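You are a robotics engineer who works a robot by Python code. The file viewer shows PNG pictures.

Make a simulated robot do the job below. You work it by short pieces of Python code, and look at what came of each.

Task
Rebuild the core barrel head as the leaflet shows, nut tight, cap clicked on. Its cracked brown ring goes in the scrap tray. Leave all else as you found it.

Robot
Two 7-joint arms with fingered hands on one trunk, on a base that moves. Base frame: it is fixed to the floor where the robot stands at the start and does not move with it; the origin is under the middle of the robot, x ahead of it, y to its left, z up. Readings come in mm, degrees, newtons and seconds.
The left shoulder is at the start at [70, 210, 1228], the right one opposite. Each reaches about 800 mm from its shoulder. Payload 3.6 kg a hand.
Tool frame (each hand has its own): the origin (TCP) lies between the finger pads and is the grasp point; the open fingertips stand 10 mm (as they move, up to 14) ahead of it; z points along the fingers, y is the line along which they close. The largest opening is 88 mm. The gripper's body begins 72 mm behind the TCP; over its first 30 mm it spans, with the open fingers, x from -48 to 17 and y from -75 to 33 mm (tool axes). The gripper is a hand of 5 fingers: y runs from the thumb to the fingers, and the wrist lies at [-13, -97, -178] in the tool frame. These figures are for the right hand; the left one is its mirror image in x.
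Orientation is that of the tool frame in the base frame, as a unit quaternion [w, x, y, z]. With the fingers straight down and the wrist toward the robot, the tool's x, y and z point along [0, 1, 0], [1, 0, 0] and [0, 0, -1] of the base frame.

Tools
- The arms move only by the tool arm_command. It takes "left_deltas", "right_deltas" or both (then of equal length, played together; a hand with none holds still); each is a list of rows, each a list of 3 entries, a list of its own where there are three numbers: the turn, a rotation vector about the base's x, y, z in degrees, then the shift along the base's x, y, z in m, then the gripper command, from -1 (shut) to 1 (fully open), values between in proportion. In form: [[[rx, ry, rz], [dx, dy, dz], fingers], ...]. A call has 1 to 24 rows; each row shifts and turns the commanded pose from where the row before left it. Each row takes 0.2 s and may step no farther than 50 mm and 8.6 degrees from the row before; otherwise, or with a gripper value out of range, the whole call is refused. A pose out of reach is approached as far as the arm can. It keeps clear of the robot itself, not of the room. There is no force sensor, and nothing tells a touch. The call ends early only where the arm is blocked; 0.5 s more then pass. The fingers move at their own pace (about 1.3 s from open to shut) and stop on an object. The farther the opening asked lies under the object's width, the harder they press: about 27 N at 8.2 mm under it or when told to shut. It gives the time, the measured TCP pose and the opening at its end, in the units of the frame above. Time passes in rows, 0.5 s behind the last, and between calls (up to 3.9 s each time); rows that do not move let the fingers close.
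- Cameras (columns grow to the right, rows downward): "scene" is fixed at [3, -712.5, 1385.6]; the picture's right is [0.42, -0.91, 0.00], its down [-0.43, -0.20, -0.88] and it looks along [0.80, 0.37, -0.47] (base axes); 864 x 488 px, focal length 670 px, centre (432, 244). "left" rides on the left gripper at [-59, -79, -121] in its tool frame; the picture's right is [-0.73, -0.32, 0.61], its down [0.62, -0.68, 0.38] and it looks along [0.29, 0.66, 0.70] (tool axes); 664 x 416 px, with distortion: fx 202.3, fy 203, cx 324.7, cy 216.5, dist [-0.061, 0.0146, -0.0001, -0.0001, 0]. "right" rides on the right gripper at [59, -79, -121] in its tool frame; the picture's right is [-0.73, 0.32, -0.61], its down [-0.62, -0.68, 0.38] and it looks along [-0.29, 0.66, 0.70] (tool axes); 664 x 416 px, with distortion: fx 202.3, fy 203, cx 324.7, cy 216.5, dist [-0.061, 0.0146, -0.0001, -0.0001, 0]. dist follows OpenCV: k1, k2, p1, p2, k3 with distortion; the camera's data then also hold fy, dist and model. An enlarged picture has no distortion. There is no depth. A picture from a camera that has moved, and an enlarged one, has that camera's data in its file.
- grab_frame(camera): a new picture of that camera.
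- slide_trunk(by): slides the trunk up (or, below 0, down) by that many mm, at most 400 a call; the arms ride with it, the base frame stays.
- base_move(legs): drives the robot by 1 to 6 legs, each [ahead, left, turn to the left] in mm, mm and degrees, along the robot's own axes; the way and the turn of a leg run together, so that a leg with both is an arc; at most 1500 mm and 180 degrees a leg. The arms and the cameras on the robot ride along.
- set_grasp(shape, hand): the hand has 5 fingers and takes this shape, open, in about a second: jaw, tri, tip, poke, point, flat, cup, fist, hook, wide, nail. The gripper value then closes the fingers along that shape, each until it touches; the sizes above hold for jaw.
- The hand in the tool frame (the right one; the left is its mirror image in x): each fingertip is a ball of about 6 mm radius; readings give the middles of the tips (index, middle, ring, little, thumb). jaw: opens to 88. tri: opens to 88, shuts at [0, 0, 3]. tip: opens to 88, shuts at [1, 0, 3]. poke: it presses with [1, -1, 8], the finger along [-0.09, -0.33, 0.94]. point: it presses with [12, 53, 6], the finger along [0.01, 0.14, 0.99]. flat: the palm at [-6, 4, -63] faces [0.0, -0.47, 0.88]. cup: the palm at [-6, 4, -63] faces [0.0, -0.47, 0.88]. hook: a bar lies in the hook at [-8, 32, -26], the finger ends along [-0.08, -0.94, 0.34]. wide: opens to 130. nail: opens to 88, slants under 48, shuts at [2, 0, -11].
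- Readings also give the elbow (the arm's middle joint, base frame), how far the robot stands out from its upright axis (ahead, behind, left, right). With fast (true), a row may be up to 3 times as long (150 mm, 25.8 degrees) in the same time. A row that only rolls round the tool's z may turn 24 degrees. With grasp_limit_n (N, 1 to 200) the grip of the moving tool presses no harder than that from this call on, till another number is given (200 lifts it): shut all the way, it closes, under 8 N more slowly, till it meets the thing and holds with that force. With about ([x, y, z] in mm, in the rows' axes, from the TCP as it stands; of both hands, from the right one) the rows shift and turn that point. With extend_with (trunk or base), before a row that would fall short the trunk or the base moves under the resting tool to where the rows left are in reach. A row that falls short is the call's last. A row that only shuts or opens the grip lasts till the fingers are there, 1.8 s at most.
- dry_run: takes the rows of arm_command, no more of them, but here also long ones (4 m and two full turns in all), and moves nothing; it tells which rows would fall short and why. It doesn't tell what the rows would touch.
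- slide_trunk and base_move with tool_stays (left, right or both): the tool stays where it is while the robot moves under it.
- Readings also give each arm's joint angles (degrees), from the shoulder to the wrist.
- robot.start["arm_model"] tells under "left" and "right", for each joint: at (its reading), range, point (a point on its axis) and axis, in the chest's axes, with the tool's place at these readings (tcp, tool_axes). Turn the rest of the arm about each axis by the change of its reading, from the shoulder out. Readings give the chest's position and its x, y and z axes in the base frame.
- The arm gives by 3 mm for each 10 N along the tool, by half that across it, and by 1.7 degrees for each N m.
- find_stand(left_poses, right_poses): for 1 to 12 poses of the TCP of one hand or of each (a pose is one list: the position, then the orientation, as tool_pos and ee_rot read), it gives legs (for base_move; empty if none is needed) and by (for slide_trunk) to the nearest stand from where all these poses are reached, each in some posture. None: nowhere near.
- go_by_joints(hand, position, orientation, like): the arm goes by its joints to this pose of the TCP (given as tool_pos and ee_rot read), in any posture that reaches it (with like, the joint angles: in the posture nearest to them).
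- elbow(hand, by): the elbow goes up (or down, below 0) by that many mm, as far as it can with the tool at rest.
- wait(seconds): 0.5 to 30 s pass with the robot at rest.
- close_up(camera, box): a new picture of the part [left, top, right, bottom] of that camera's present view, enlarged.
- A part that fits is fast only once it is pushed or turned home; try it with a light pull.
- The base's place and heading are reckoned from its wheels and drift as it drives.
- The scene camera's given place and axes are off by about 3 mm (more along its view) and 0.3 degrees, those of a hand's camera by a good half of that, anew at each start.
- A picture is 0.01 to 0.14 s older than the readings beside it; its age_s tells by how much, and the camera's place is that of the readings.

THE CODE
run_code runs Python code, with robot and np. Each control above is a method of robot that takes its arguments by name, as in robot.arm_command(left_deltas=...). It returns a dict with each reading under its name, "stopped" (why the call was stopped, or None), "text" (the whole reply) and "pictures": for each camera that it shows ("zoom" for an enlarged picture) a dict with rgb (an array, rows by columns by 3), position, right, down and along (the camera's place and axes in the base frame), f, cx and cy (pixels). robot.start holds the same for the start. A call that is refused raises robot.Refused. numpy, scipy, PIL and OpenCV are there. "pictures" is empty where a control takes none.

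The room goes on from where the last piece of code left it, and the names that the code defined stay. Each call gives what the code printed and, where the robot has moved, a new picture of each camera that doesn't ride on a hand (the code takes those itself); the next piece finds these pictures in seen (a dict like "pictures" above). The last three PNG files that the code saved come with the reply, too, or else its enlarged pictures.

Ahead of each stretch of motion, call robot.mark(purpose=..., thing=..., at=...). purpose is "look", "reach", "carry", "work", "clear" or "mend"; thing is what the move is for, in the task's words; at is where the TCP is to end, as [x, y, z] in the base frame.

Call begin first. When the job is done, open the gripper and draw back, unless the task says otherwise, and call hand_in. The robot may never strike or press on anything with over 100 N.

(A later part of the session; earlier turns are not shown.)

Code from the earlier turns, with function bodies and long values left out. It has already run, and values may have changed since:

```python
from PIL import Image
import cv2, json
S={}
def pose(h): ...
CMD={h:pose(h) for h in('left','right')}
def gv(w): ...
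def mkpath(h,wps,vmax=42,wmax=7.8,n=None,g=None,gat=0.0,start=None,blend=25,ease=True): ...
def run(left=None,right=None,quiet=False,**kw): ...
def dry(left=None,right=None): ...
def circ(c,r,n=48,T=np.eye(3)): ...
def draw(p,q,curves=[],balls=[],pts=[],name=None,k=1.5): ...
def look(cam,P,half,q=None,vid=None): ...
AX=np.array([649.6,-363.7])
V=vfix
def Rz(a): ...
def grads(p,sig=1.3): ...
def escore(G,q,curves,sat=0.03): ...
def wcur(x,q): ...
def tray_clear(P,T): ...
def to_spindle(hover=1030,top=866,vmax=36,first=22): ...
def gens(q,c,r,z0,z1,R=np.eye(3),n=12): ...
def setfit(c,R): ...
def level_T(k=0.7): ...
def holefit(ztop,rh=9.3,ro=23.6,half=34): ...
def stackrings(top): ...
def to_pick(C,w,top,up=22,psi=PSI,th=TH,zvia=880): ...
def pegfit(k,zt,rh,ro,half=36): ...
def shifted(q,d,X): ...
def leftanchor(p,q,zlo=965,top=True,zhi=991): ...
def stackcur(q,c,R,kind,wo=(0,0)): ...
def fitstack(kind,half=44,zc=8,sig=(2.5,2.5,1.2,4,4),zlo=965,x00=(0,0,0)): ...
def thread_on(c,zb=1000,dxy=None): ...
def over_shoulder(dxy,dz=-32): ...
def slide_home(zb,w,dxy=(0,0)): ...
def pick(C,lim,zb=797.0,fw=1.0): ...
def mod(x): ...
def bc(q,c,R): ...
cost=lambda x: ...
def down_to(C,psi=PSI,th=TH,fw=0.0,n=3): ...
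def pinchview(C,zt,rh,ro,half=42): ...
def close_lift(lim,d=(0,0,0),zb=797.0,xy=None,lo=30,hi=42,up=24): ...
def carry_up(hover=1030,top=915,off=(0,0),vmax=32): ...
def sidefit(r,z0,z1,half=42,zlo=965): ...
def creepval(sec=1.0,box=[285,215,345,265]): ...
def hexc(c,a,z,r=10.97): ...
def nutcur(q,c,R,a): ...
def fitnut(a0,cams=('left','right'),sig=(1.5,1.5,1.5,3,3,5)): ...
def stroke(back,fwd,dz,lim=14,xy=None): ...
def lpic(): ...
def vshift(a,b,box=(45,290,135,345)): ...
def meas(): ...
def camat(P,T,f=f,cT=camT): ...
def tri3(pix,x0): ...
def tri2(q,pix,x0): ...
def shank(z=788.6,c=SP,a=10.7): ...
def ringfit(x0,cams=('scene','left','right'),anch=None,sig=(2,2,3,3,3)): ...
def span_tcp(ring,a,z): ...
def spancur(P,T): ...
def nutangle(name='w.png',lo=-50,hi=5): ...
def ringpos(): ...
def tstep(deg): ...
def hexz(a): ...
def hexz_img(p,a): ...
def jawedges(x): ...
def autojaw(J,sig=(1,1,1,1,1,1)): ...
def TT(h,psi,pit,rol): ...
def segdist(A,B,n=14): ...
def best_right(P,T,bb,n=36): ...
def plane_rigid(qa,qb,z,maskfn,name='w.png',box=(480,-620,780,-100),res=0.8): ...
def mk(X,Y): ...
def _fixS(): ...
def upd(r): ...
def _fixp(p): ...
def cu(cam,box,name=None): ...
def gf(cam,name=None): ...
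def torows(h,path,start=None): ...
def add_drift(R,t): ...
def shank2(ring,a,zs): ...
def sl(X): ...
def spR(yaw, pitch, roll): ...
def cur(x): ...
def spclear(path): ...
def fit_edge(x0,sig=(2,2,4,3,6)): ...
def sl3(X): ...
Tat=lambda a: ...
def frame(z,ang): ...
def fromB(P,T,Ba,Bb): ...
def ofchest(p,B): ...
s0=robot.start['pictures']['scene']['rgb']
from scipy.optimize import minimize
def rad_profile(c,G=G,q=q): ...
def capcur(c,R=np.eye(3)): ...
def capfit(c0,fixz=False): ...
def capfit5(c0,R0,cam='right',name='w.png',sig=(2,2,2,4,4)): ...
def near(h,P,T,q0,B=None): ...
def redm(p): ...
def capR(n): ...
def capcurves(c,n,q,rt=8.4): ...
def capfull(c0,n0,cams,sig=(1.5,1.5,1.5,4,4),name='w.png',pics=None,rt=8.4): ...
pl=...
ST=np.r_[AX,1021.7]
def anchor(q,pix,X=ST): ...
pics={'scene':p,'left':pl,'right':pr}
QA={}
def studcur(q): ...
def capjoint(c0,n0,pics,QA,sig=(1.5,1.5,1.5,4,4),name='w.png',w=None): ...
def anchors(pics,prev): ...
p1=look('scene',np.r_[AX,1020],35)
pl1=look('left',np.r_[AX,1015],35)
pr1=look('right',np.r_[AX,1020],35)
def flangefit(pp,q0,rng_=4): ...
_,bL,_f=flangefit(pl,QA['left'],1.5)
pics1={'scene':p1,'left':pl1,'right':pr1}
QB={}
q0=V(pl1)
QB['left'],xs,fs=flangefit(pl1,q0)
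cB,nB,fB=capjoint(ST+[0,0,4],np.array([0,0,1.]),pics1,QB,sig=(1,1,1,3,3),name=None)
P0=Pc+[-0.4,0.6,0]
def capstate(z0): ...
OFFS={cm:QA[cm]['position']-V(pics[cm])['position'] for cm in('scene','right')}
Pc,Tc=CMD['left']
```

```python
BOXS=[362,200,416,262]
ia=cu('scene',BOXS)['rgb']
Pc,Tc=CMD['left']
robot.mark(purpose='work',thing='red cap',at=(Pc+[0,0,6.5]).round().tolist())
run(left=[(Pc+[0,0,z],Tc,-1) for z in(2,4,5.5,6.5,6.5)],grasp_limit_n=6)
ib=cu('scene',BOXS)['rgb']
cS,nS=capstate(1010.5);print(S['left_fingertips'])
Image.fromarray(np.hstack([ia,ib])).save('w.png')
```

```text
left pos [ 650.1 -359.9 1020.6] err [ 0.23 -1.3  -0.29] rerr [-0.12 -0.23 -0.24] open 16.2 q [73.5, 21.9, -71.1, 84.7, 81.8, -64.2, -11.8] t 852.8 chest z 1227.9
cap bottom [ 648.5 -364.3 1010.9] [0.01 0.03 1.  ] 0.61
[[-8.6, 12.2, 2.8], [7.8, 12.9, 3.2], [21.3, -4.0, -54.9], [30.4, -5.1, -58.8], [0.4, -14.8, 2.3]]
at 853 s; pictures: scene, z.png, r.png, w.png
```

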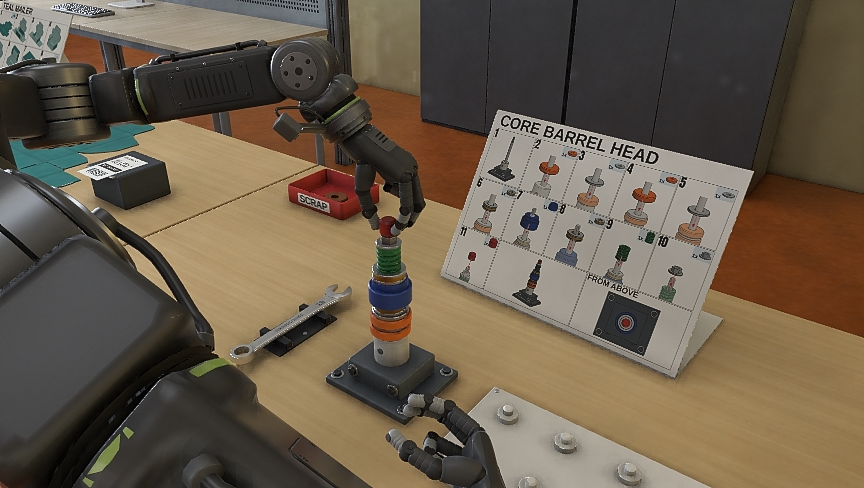

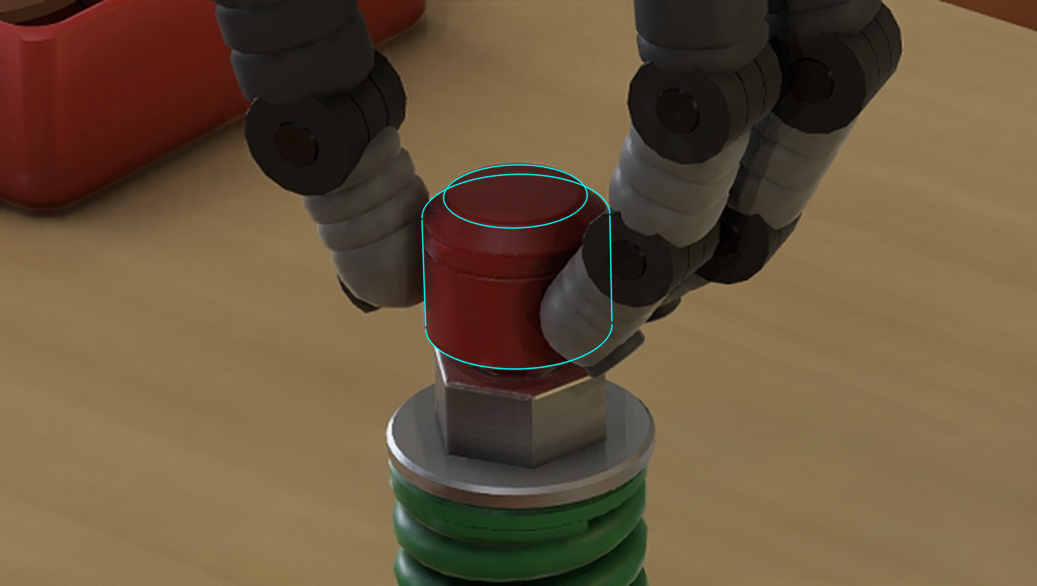

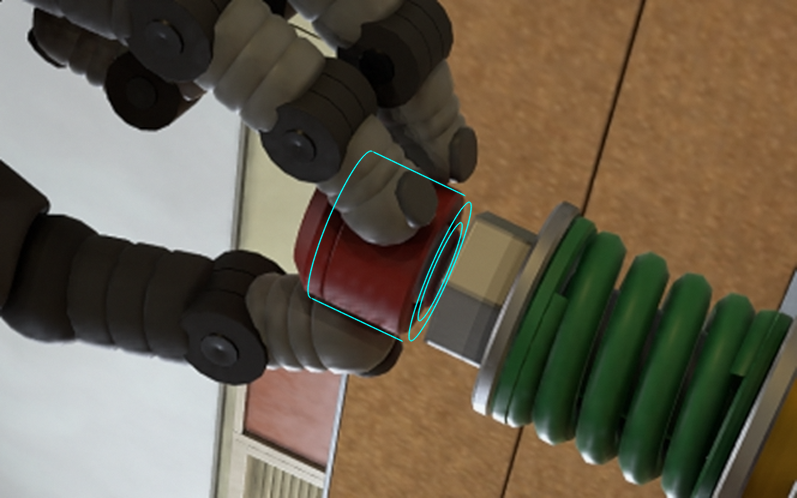

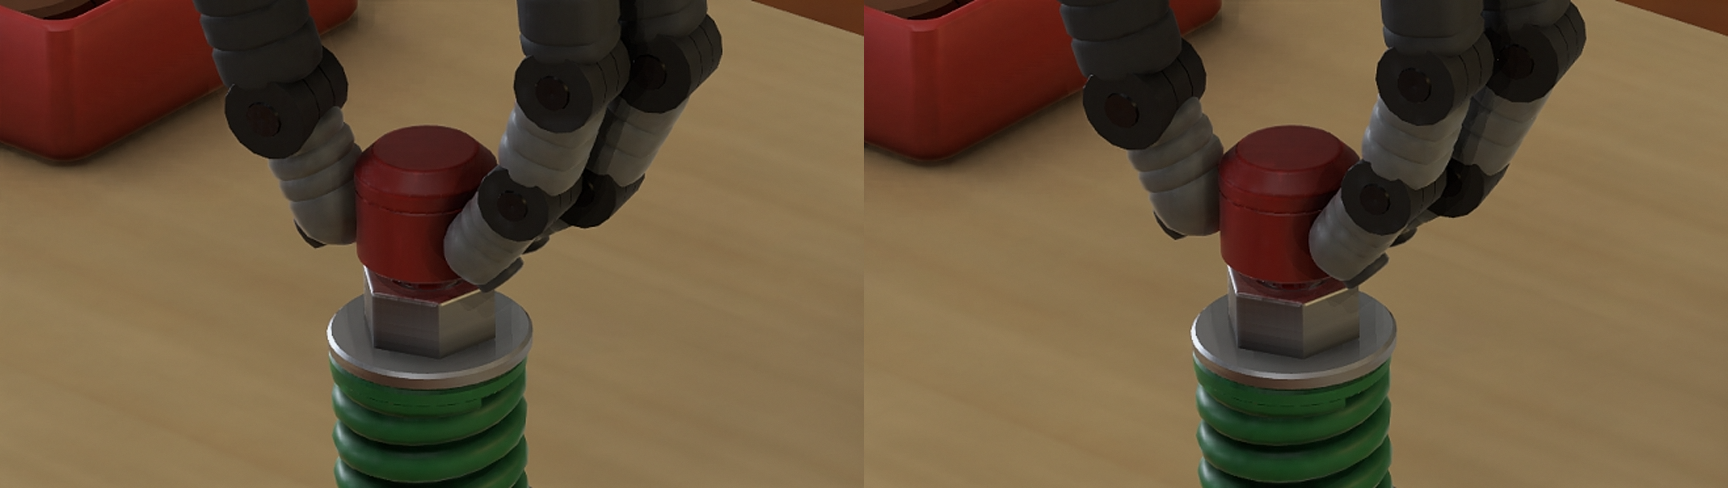

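```python
Pc,Tc=CMD['left']
robot.mark(purpose='work',thing='red cap',at=(Pc+[0,0,2]).round().tolist())
run(left=[(Pc+[0,0,z],Tc,-1) for z in(1,2,2)],grasp_limit_n=6)
ic=cu('scene',BOXS)['rgb']
Image.fromarray(np.hstack([ib,ic])).save('w.png');print(S['left_fingertips'])
# vertical shift of the cap's top and of the thumb between the two pictures
def vshift(a,b,box):
    g=lambda im:cv2.cvtColor(np.ascontiguousarray(im),cv2.COLOR_RGB2GRAY).astype(np.float32)
    t=g(a)[box[1]:box[3],box[0]:box[2]];R=cv2.matchTemplate(g(b)[box[1]-25:box[3]+25,box[0]-10:box[2]+10],t,cv2.TM_CCOEFF_NORMED);iy,ix=np.unravel_index(R.argmax(),R.shape);return ix-10,iy-25,round(float(R.max()),2)
print('cap',vshift(ib,ic,(385,115,470,220)),'thumb joint',vshift(ib,ic,(225,70,340,160)))
```

```text
left pos [ 650.6 -360.3 1020.5] err [ 0.73 -1.7  -2.39] rerr [-0.12 -0.23 -0.24] open 15.4 q [73.6, 21.9, -71.1, 85.0, 81.8, -64.4, -11.5] t 854.0 chest z 1230.0
[[-8.6, 12.2, 2.8], [7.8, 12.9, 3.2], [21.3, -4.0, -54.9], [30.4, -5.1, -58.8], [0.4, -14.8, 2.3]]
cap (np.int64(-4), np.int64(0), 0.97) thumb joint (np.int64(0), np.int64(-6), 0.99)
at 854 s; pictures: scene, w.png
```

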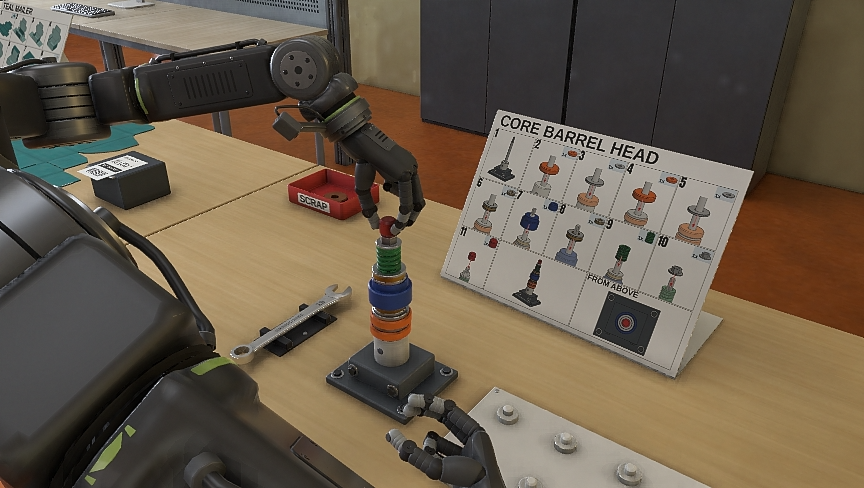

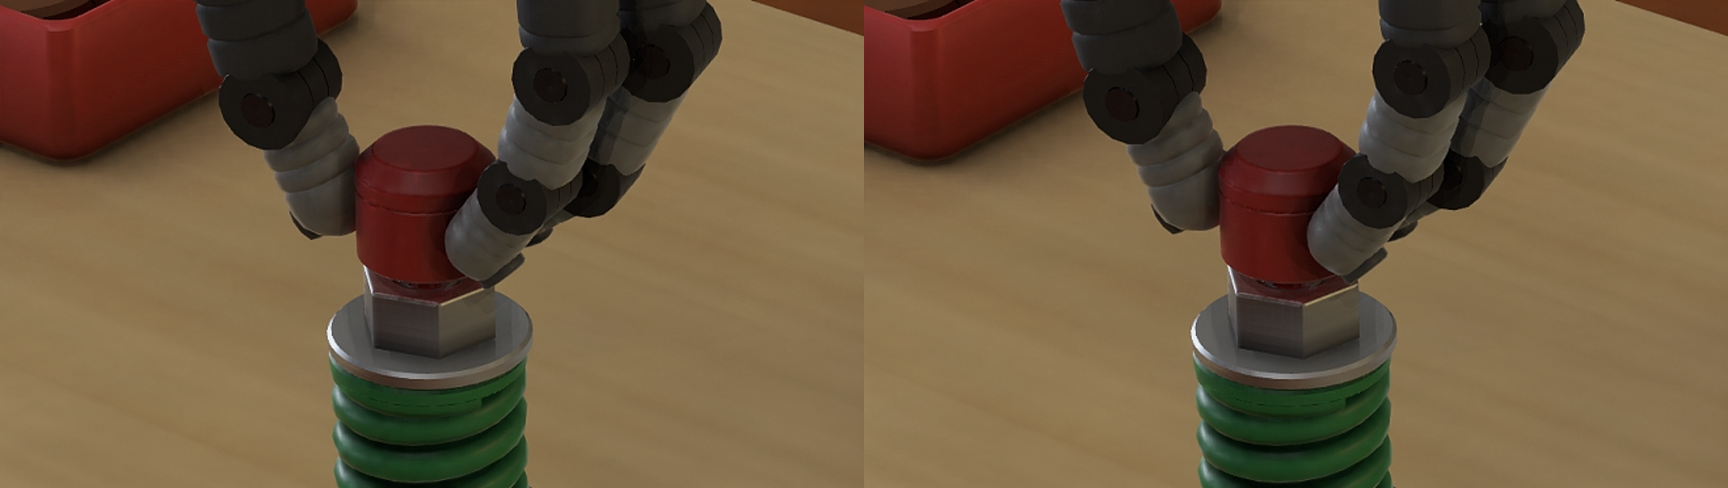

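```python
Pc,Tc=CMD['left'];PLe=np.array([540,-200,1095.])
lp=[(Pc-[0,0,1],Tc,gv(28)),(Pc-[0,0,1],Tc,gv(44))]
lp+=mkpath('left',[(Pc+[0,0,45],Tc),(PLe,Rz(8)@Tc)],vmax=38,g=gv(60),start=lp[-1][:2])
r=dry(left=lp)
if 'every row is in reach' in r['text']:
    robot.mark(purpose='clear',thing='red cap',at=PLe.tolist())
    run(left=lp)
    s1=gf('scene')['rgb']
    a=np.hstack([cv2.resize(np.ascontiguousarray(s[205:385,330:460]),None,fx=5,fy=5,interpolation=cv2.INTER_CUBIC) for s in(s0,s1)]);Image.fromarray(a).save('w.png')
    pz=cu('scene',[290,205,490,375]);Image.fromarray(pz['rgb']).save('z.png')
    pk=cu('scene',[440,100,760,385]);Image.fromarray(pk['rgb']).save('t.png')
```

```text
10 rows: every row is in reach
left fingertips at the last pose, as now bent (base frame): [[534.0, -223.0, 1093.0], [550.0, -219.0, 1092.0], [558.0, -198.0, 1150.0], [567.0, -194.0, 1154.0], [533.0, -194.0, 1094.0]]
left pos [ 540.3 -202.  1096. ] err [ 0.3 -2.   1. ] rerr [ 0.36 -0.26 -0.06] open 58.9 q [78.0, 56.9, -66.4, 128.4, 88.5, -68.0, 9.6] t 858.5 chest z 1225.7
at 859 s; pictures: scene, w.png, z.png, t.png
```

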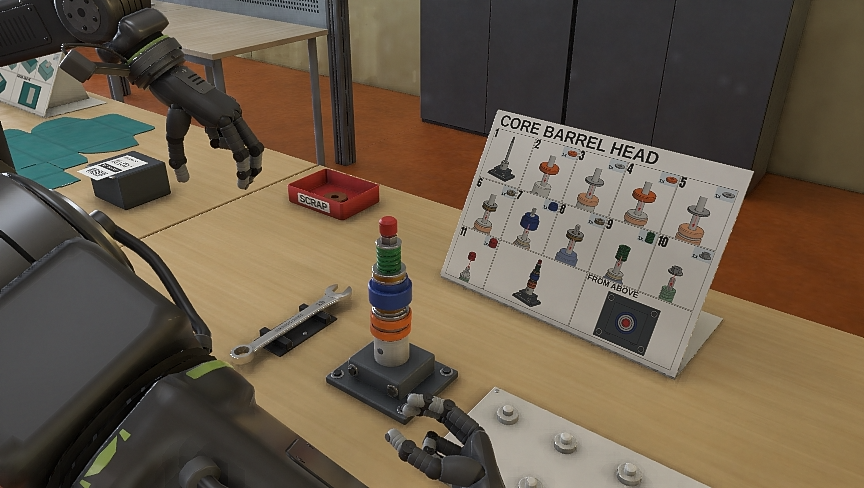

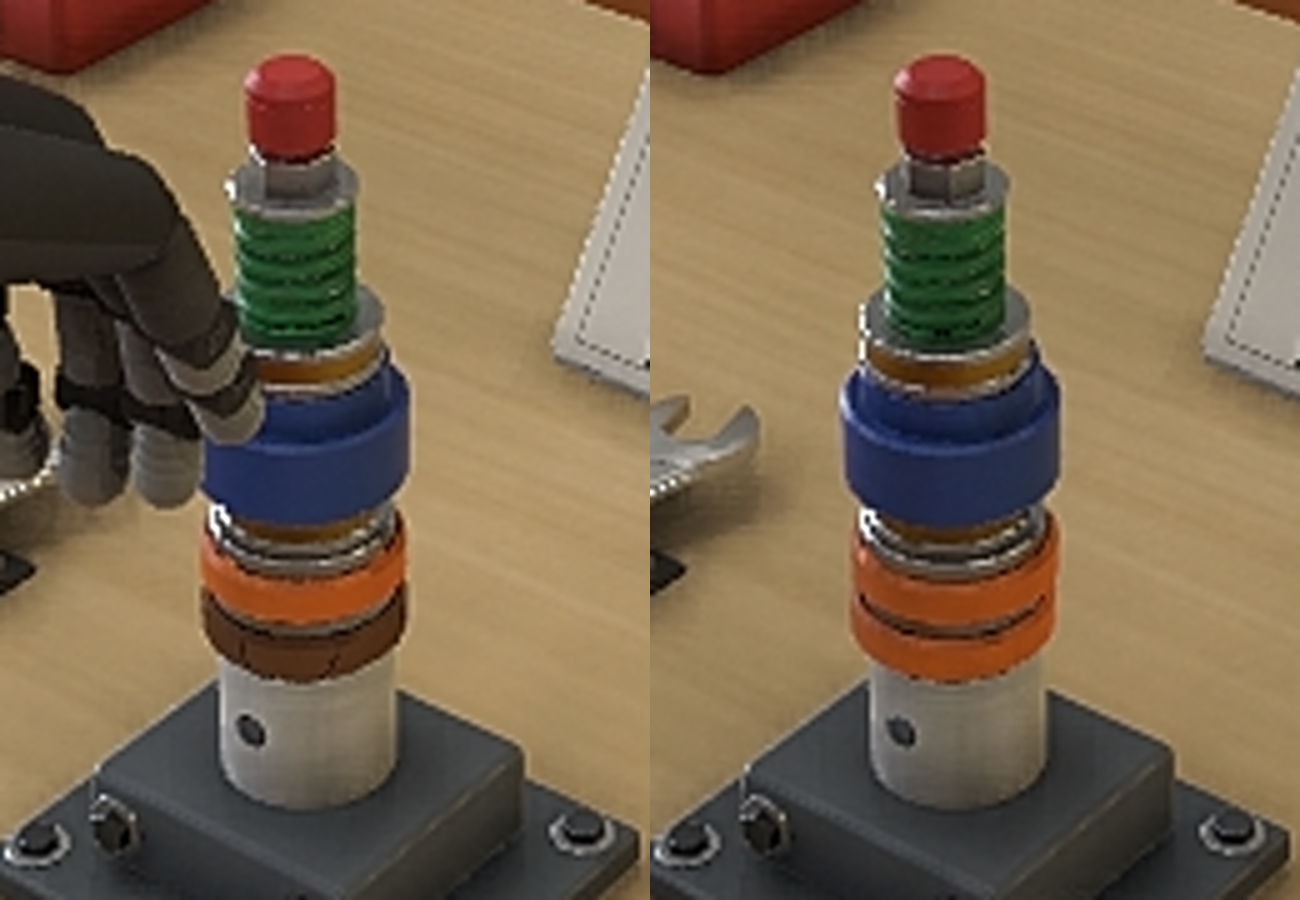

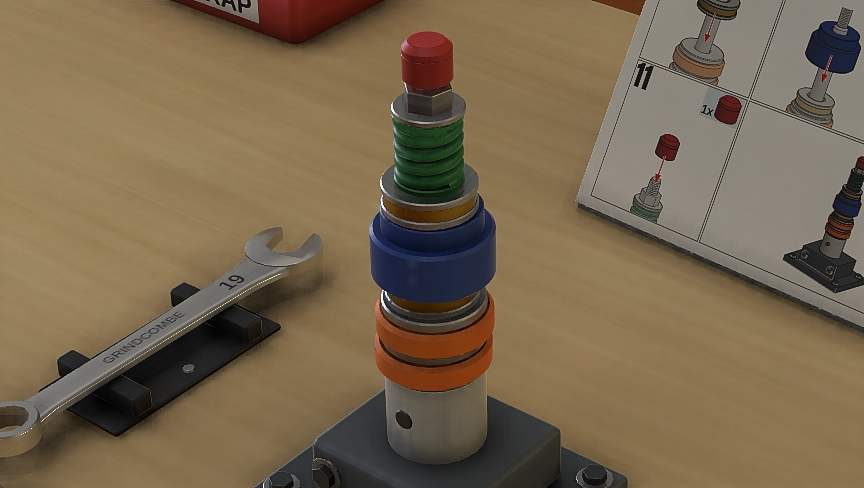

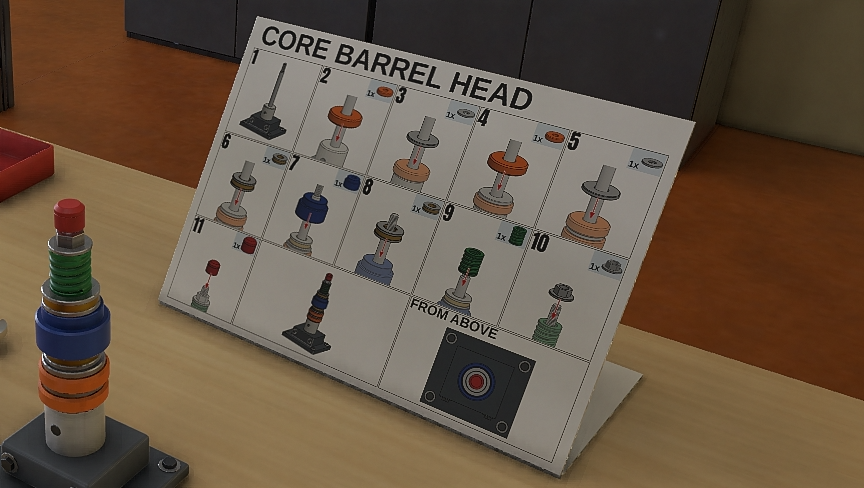

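```python
s1=gf('scene')['rgb'];Image.fromarray(np.vstack([s0,s1])).save('w.png')
pt=cu('scene',[275,155,395,225]);Image.fromarray(pt['rgb']).save('t.png')
pl=gf('left','l.png')
print(S['left_opening'],S['right_opening'],pose('left')[0],pose('right')[0])
```

```text
58.9 34.3 [ 540.3 -202.  1096. ] [ 439.6 -491.   936.8]
at 859 s; pictures: w.png, t.png, l.png
```

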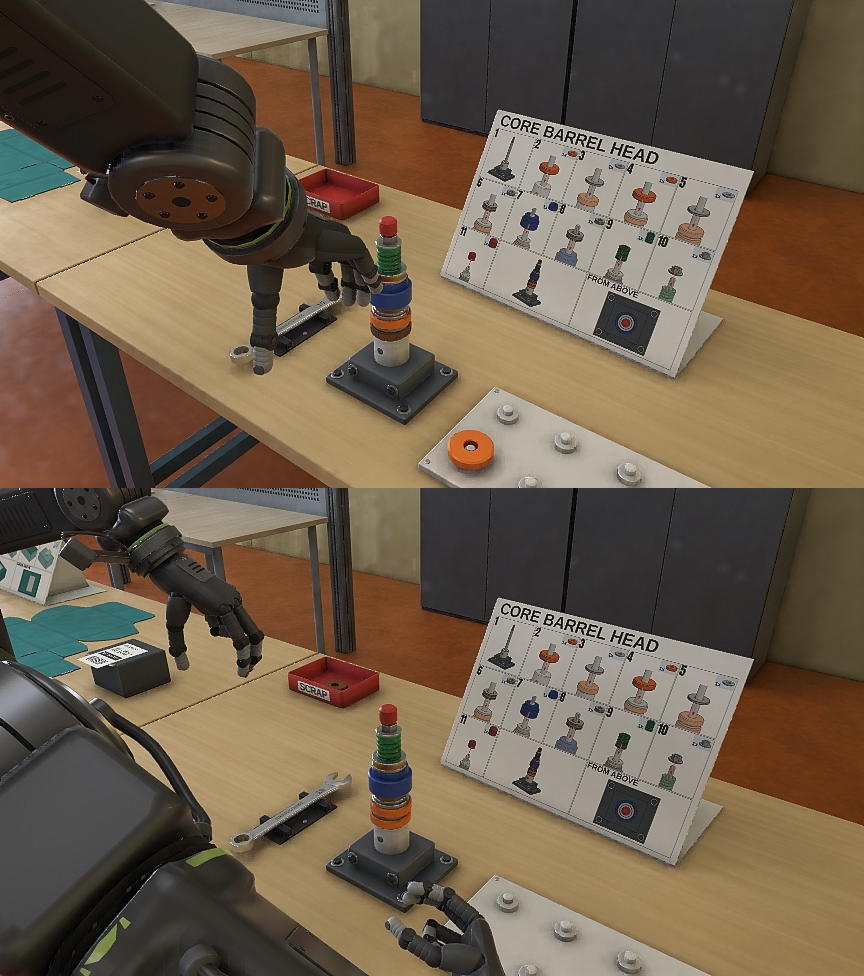

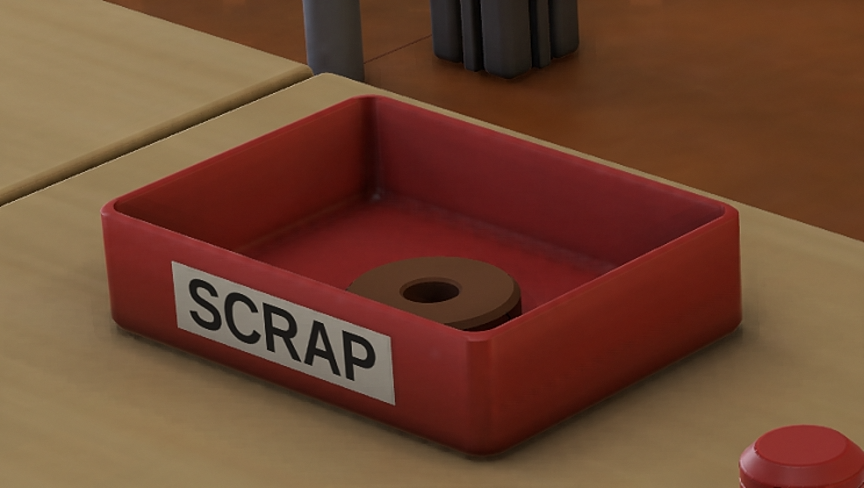

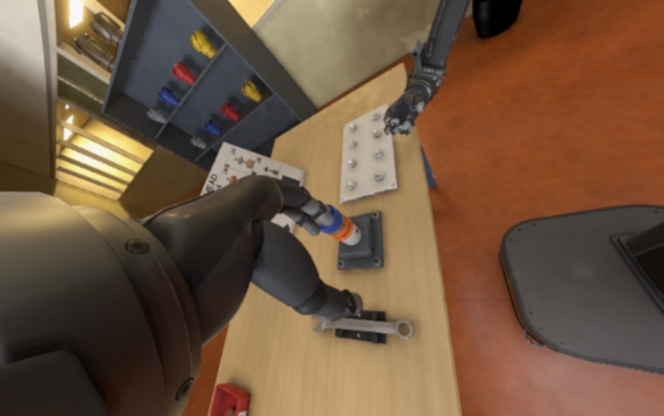

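Request:
hand_in()

```text
Handed in.
```

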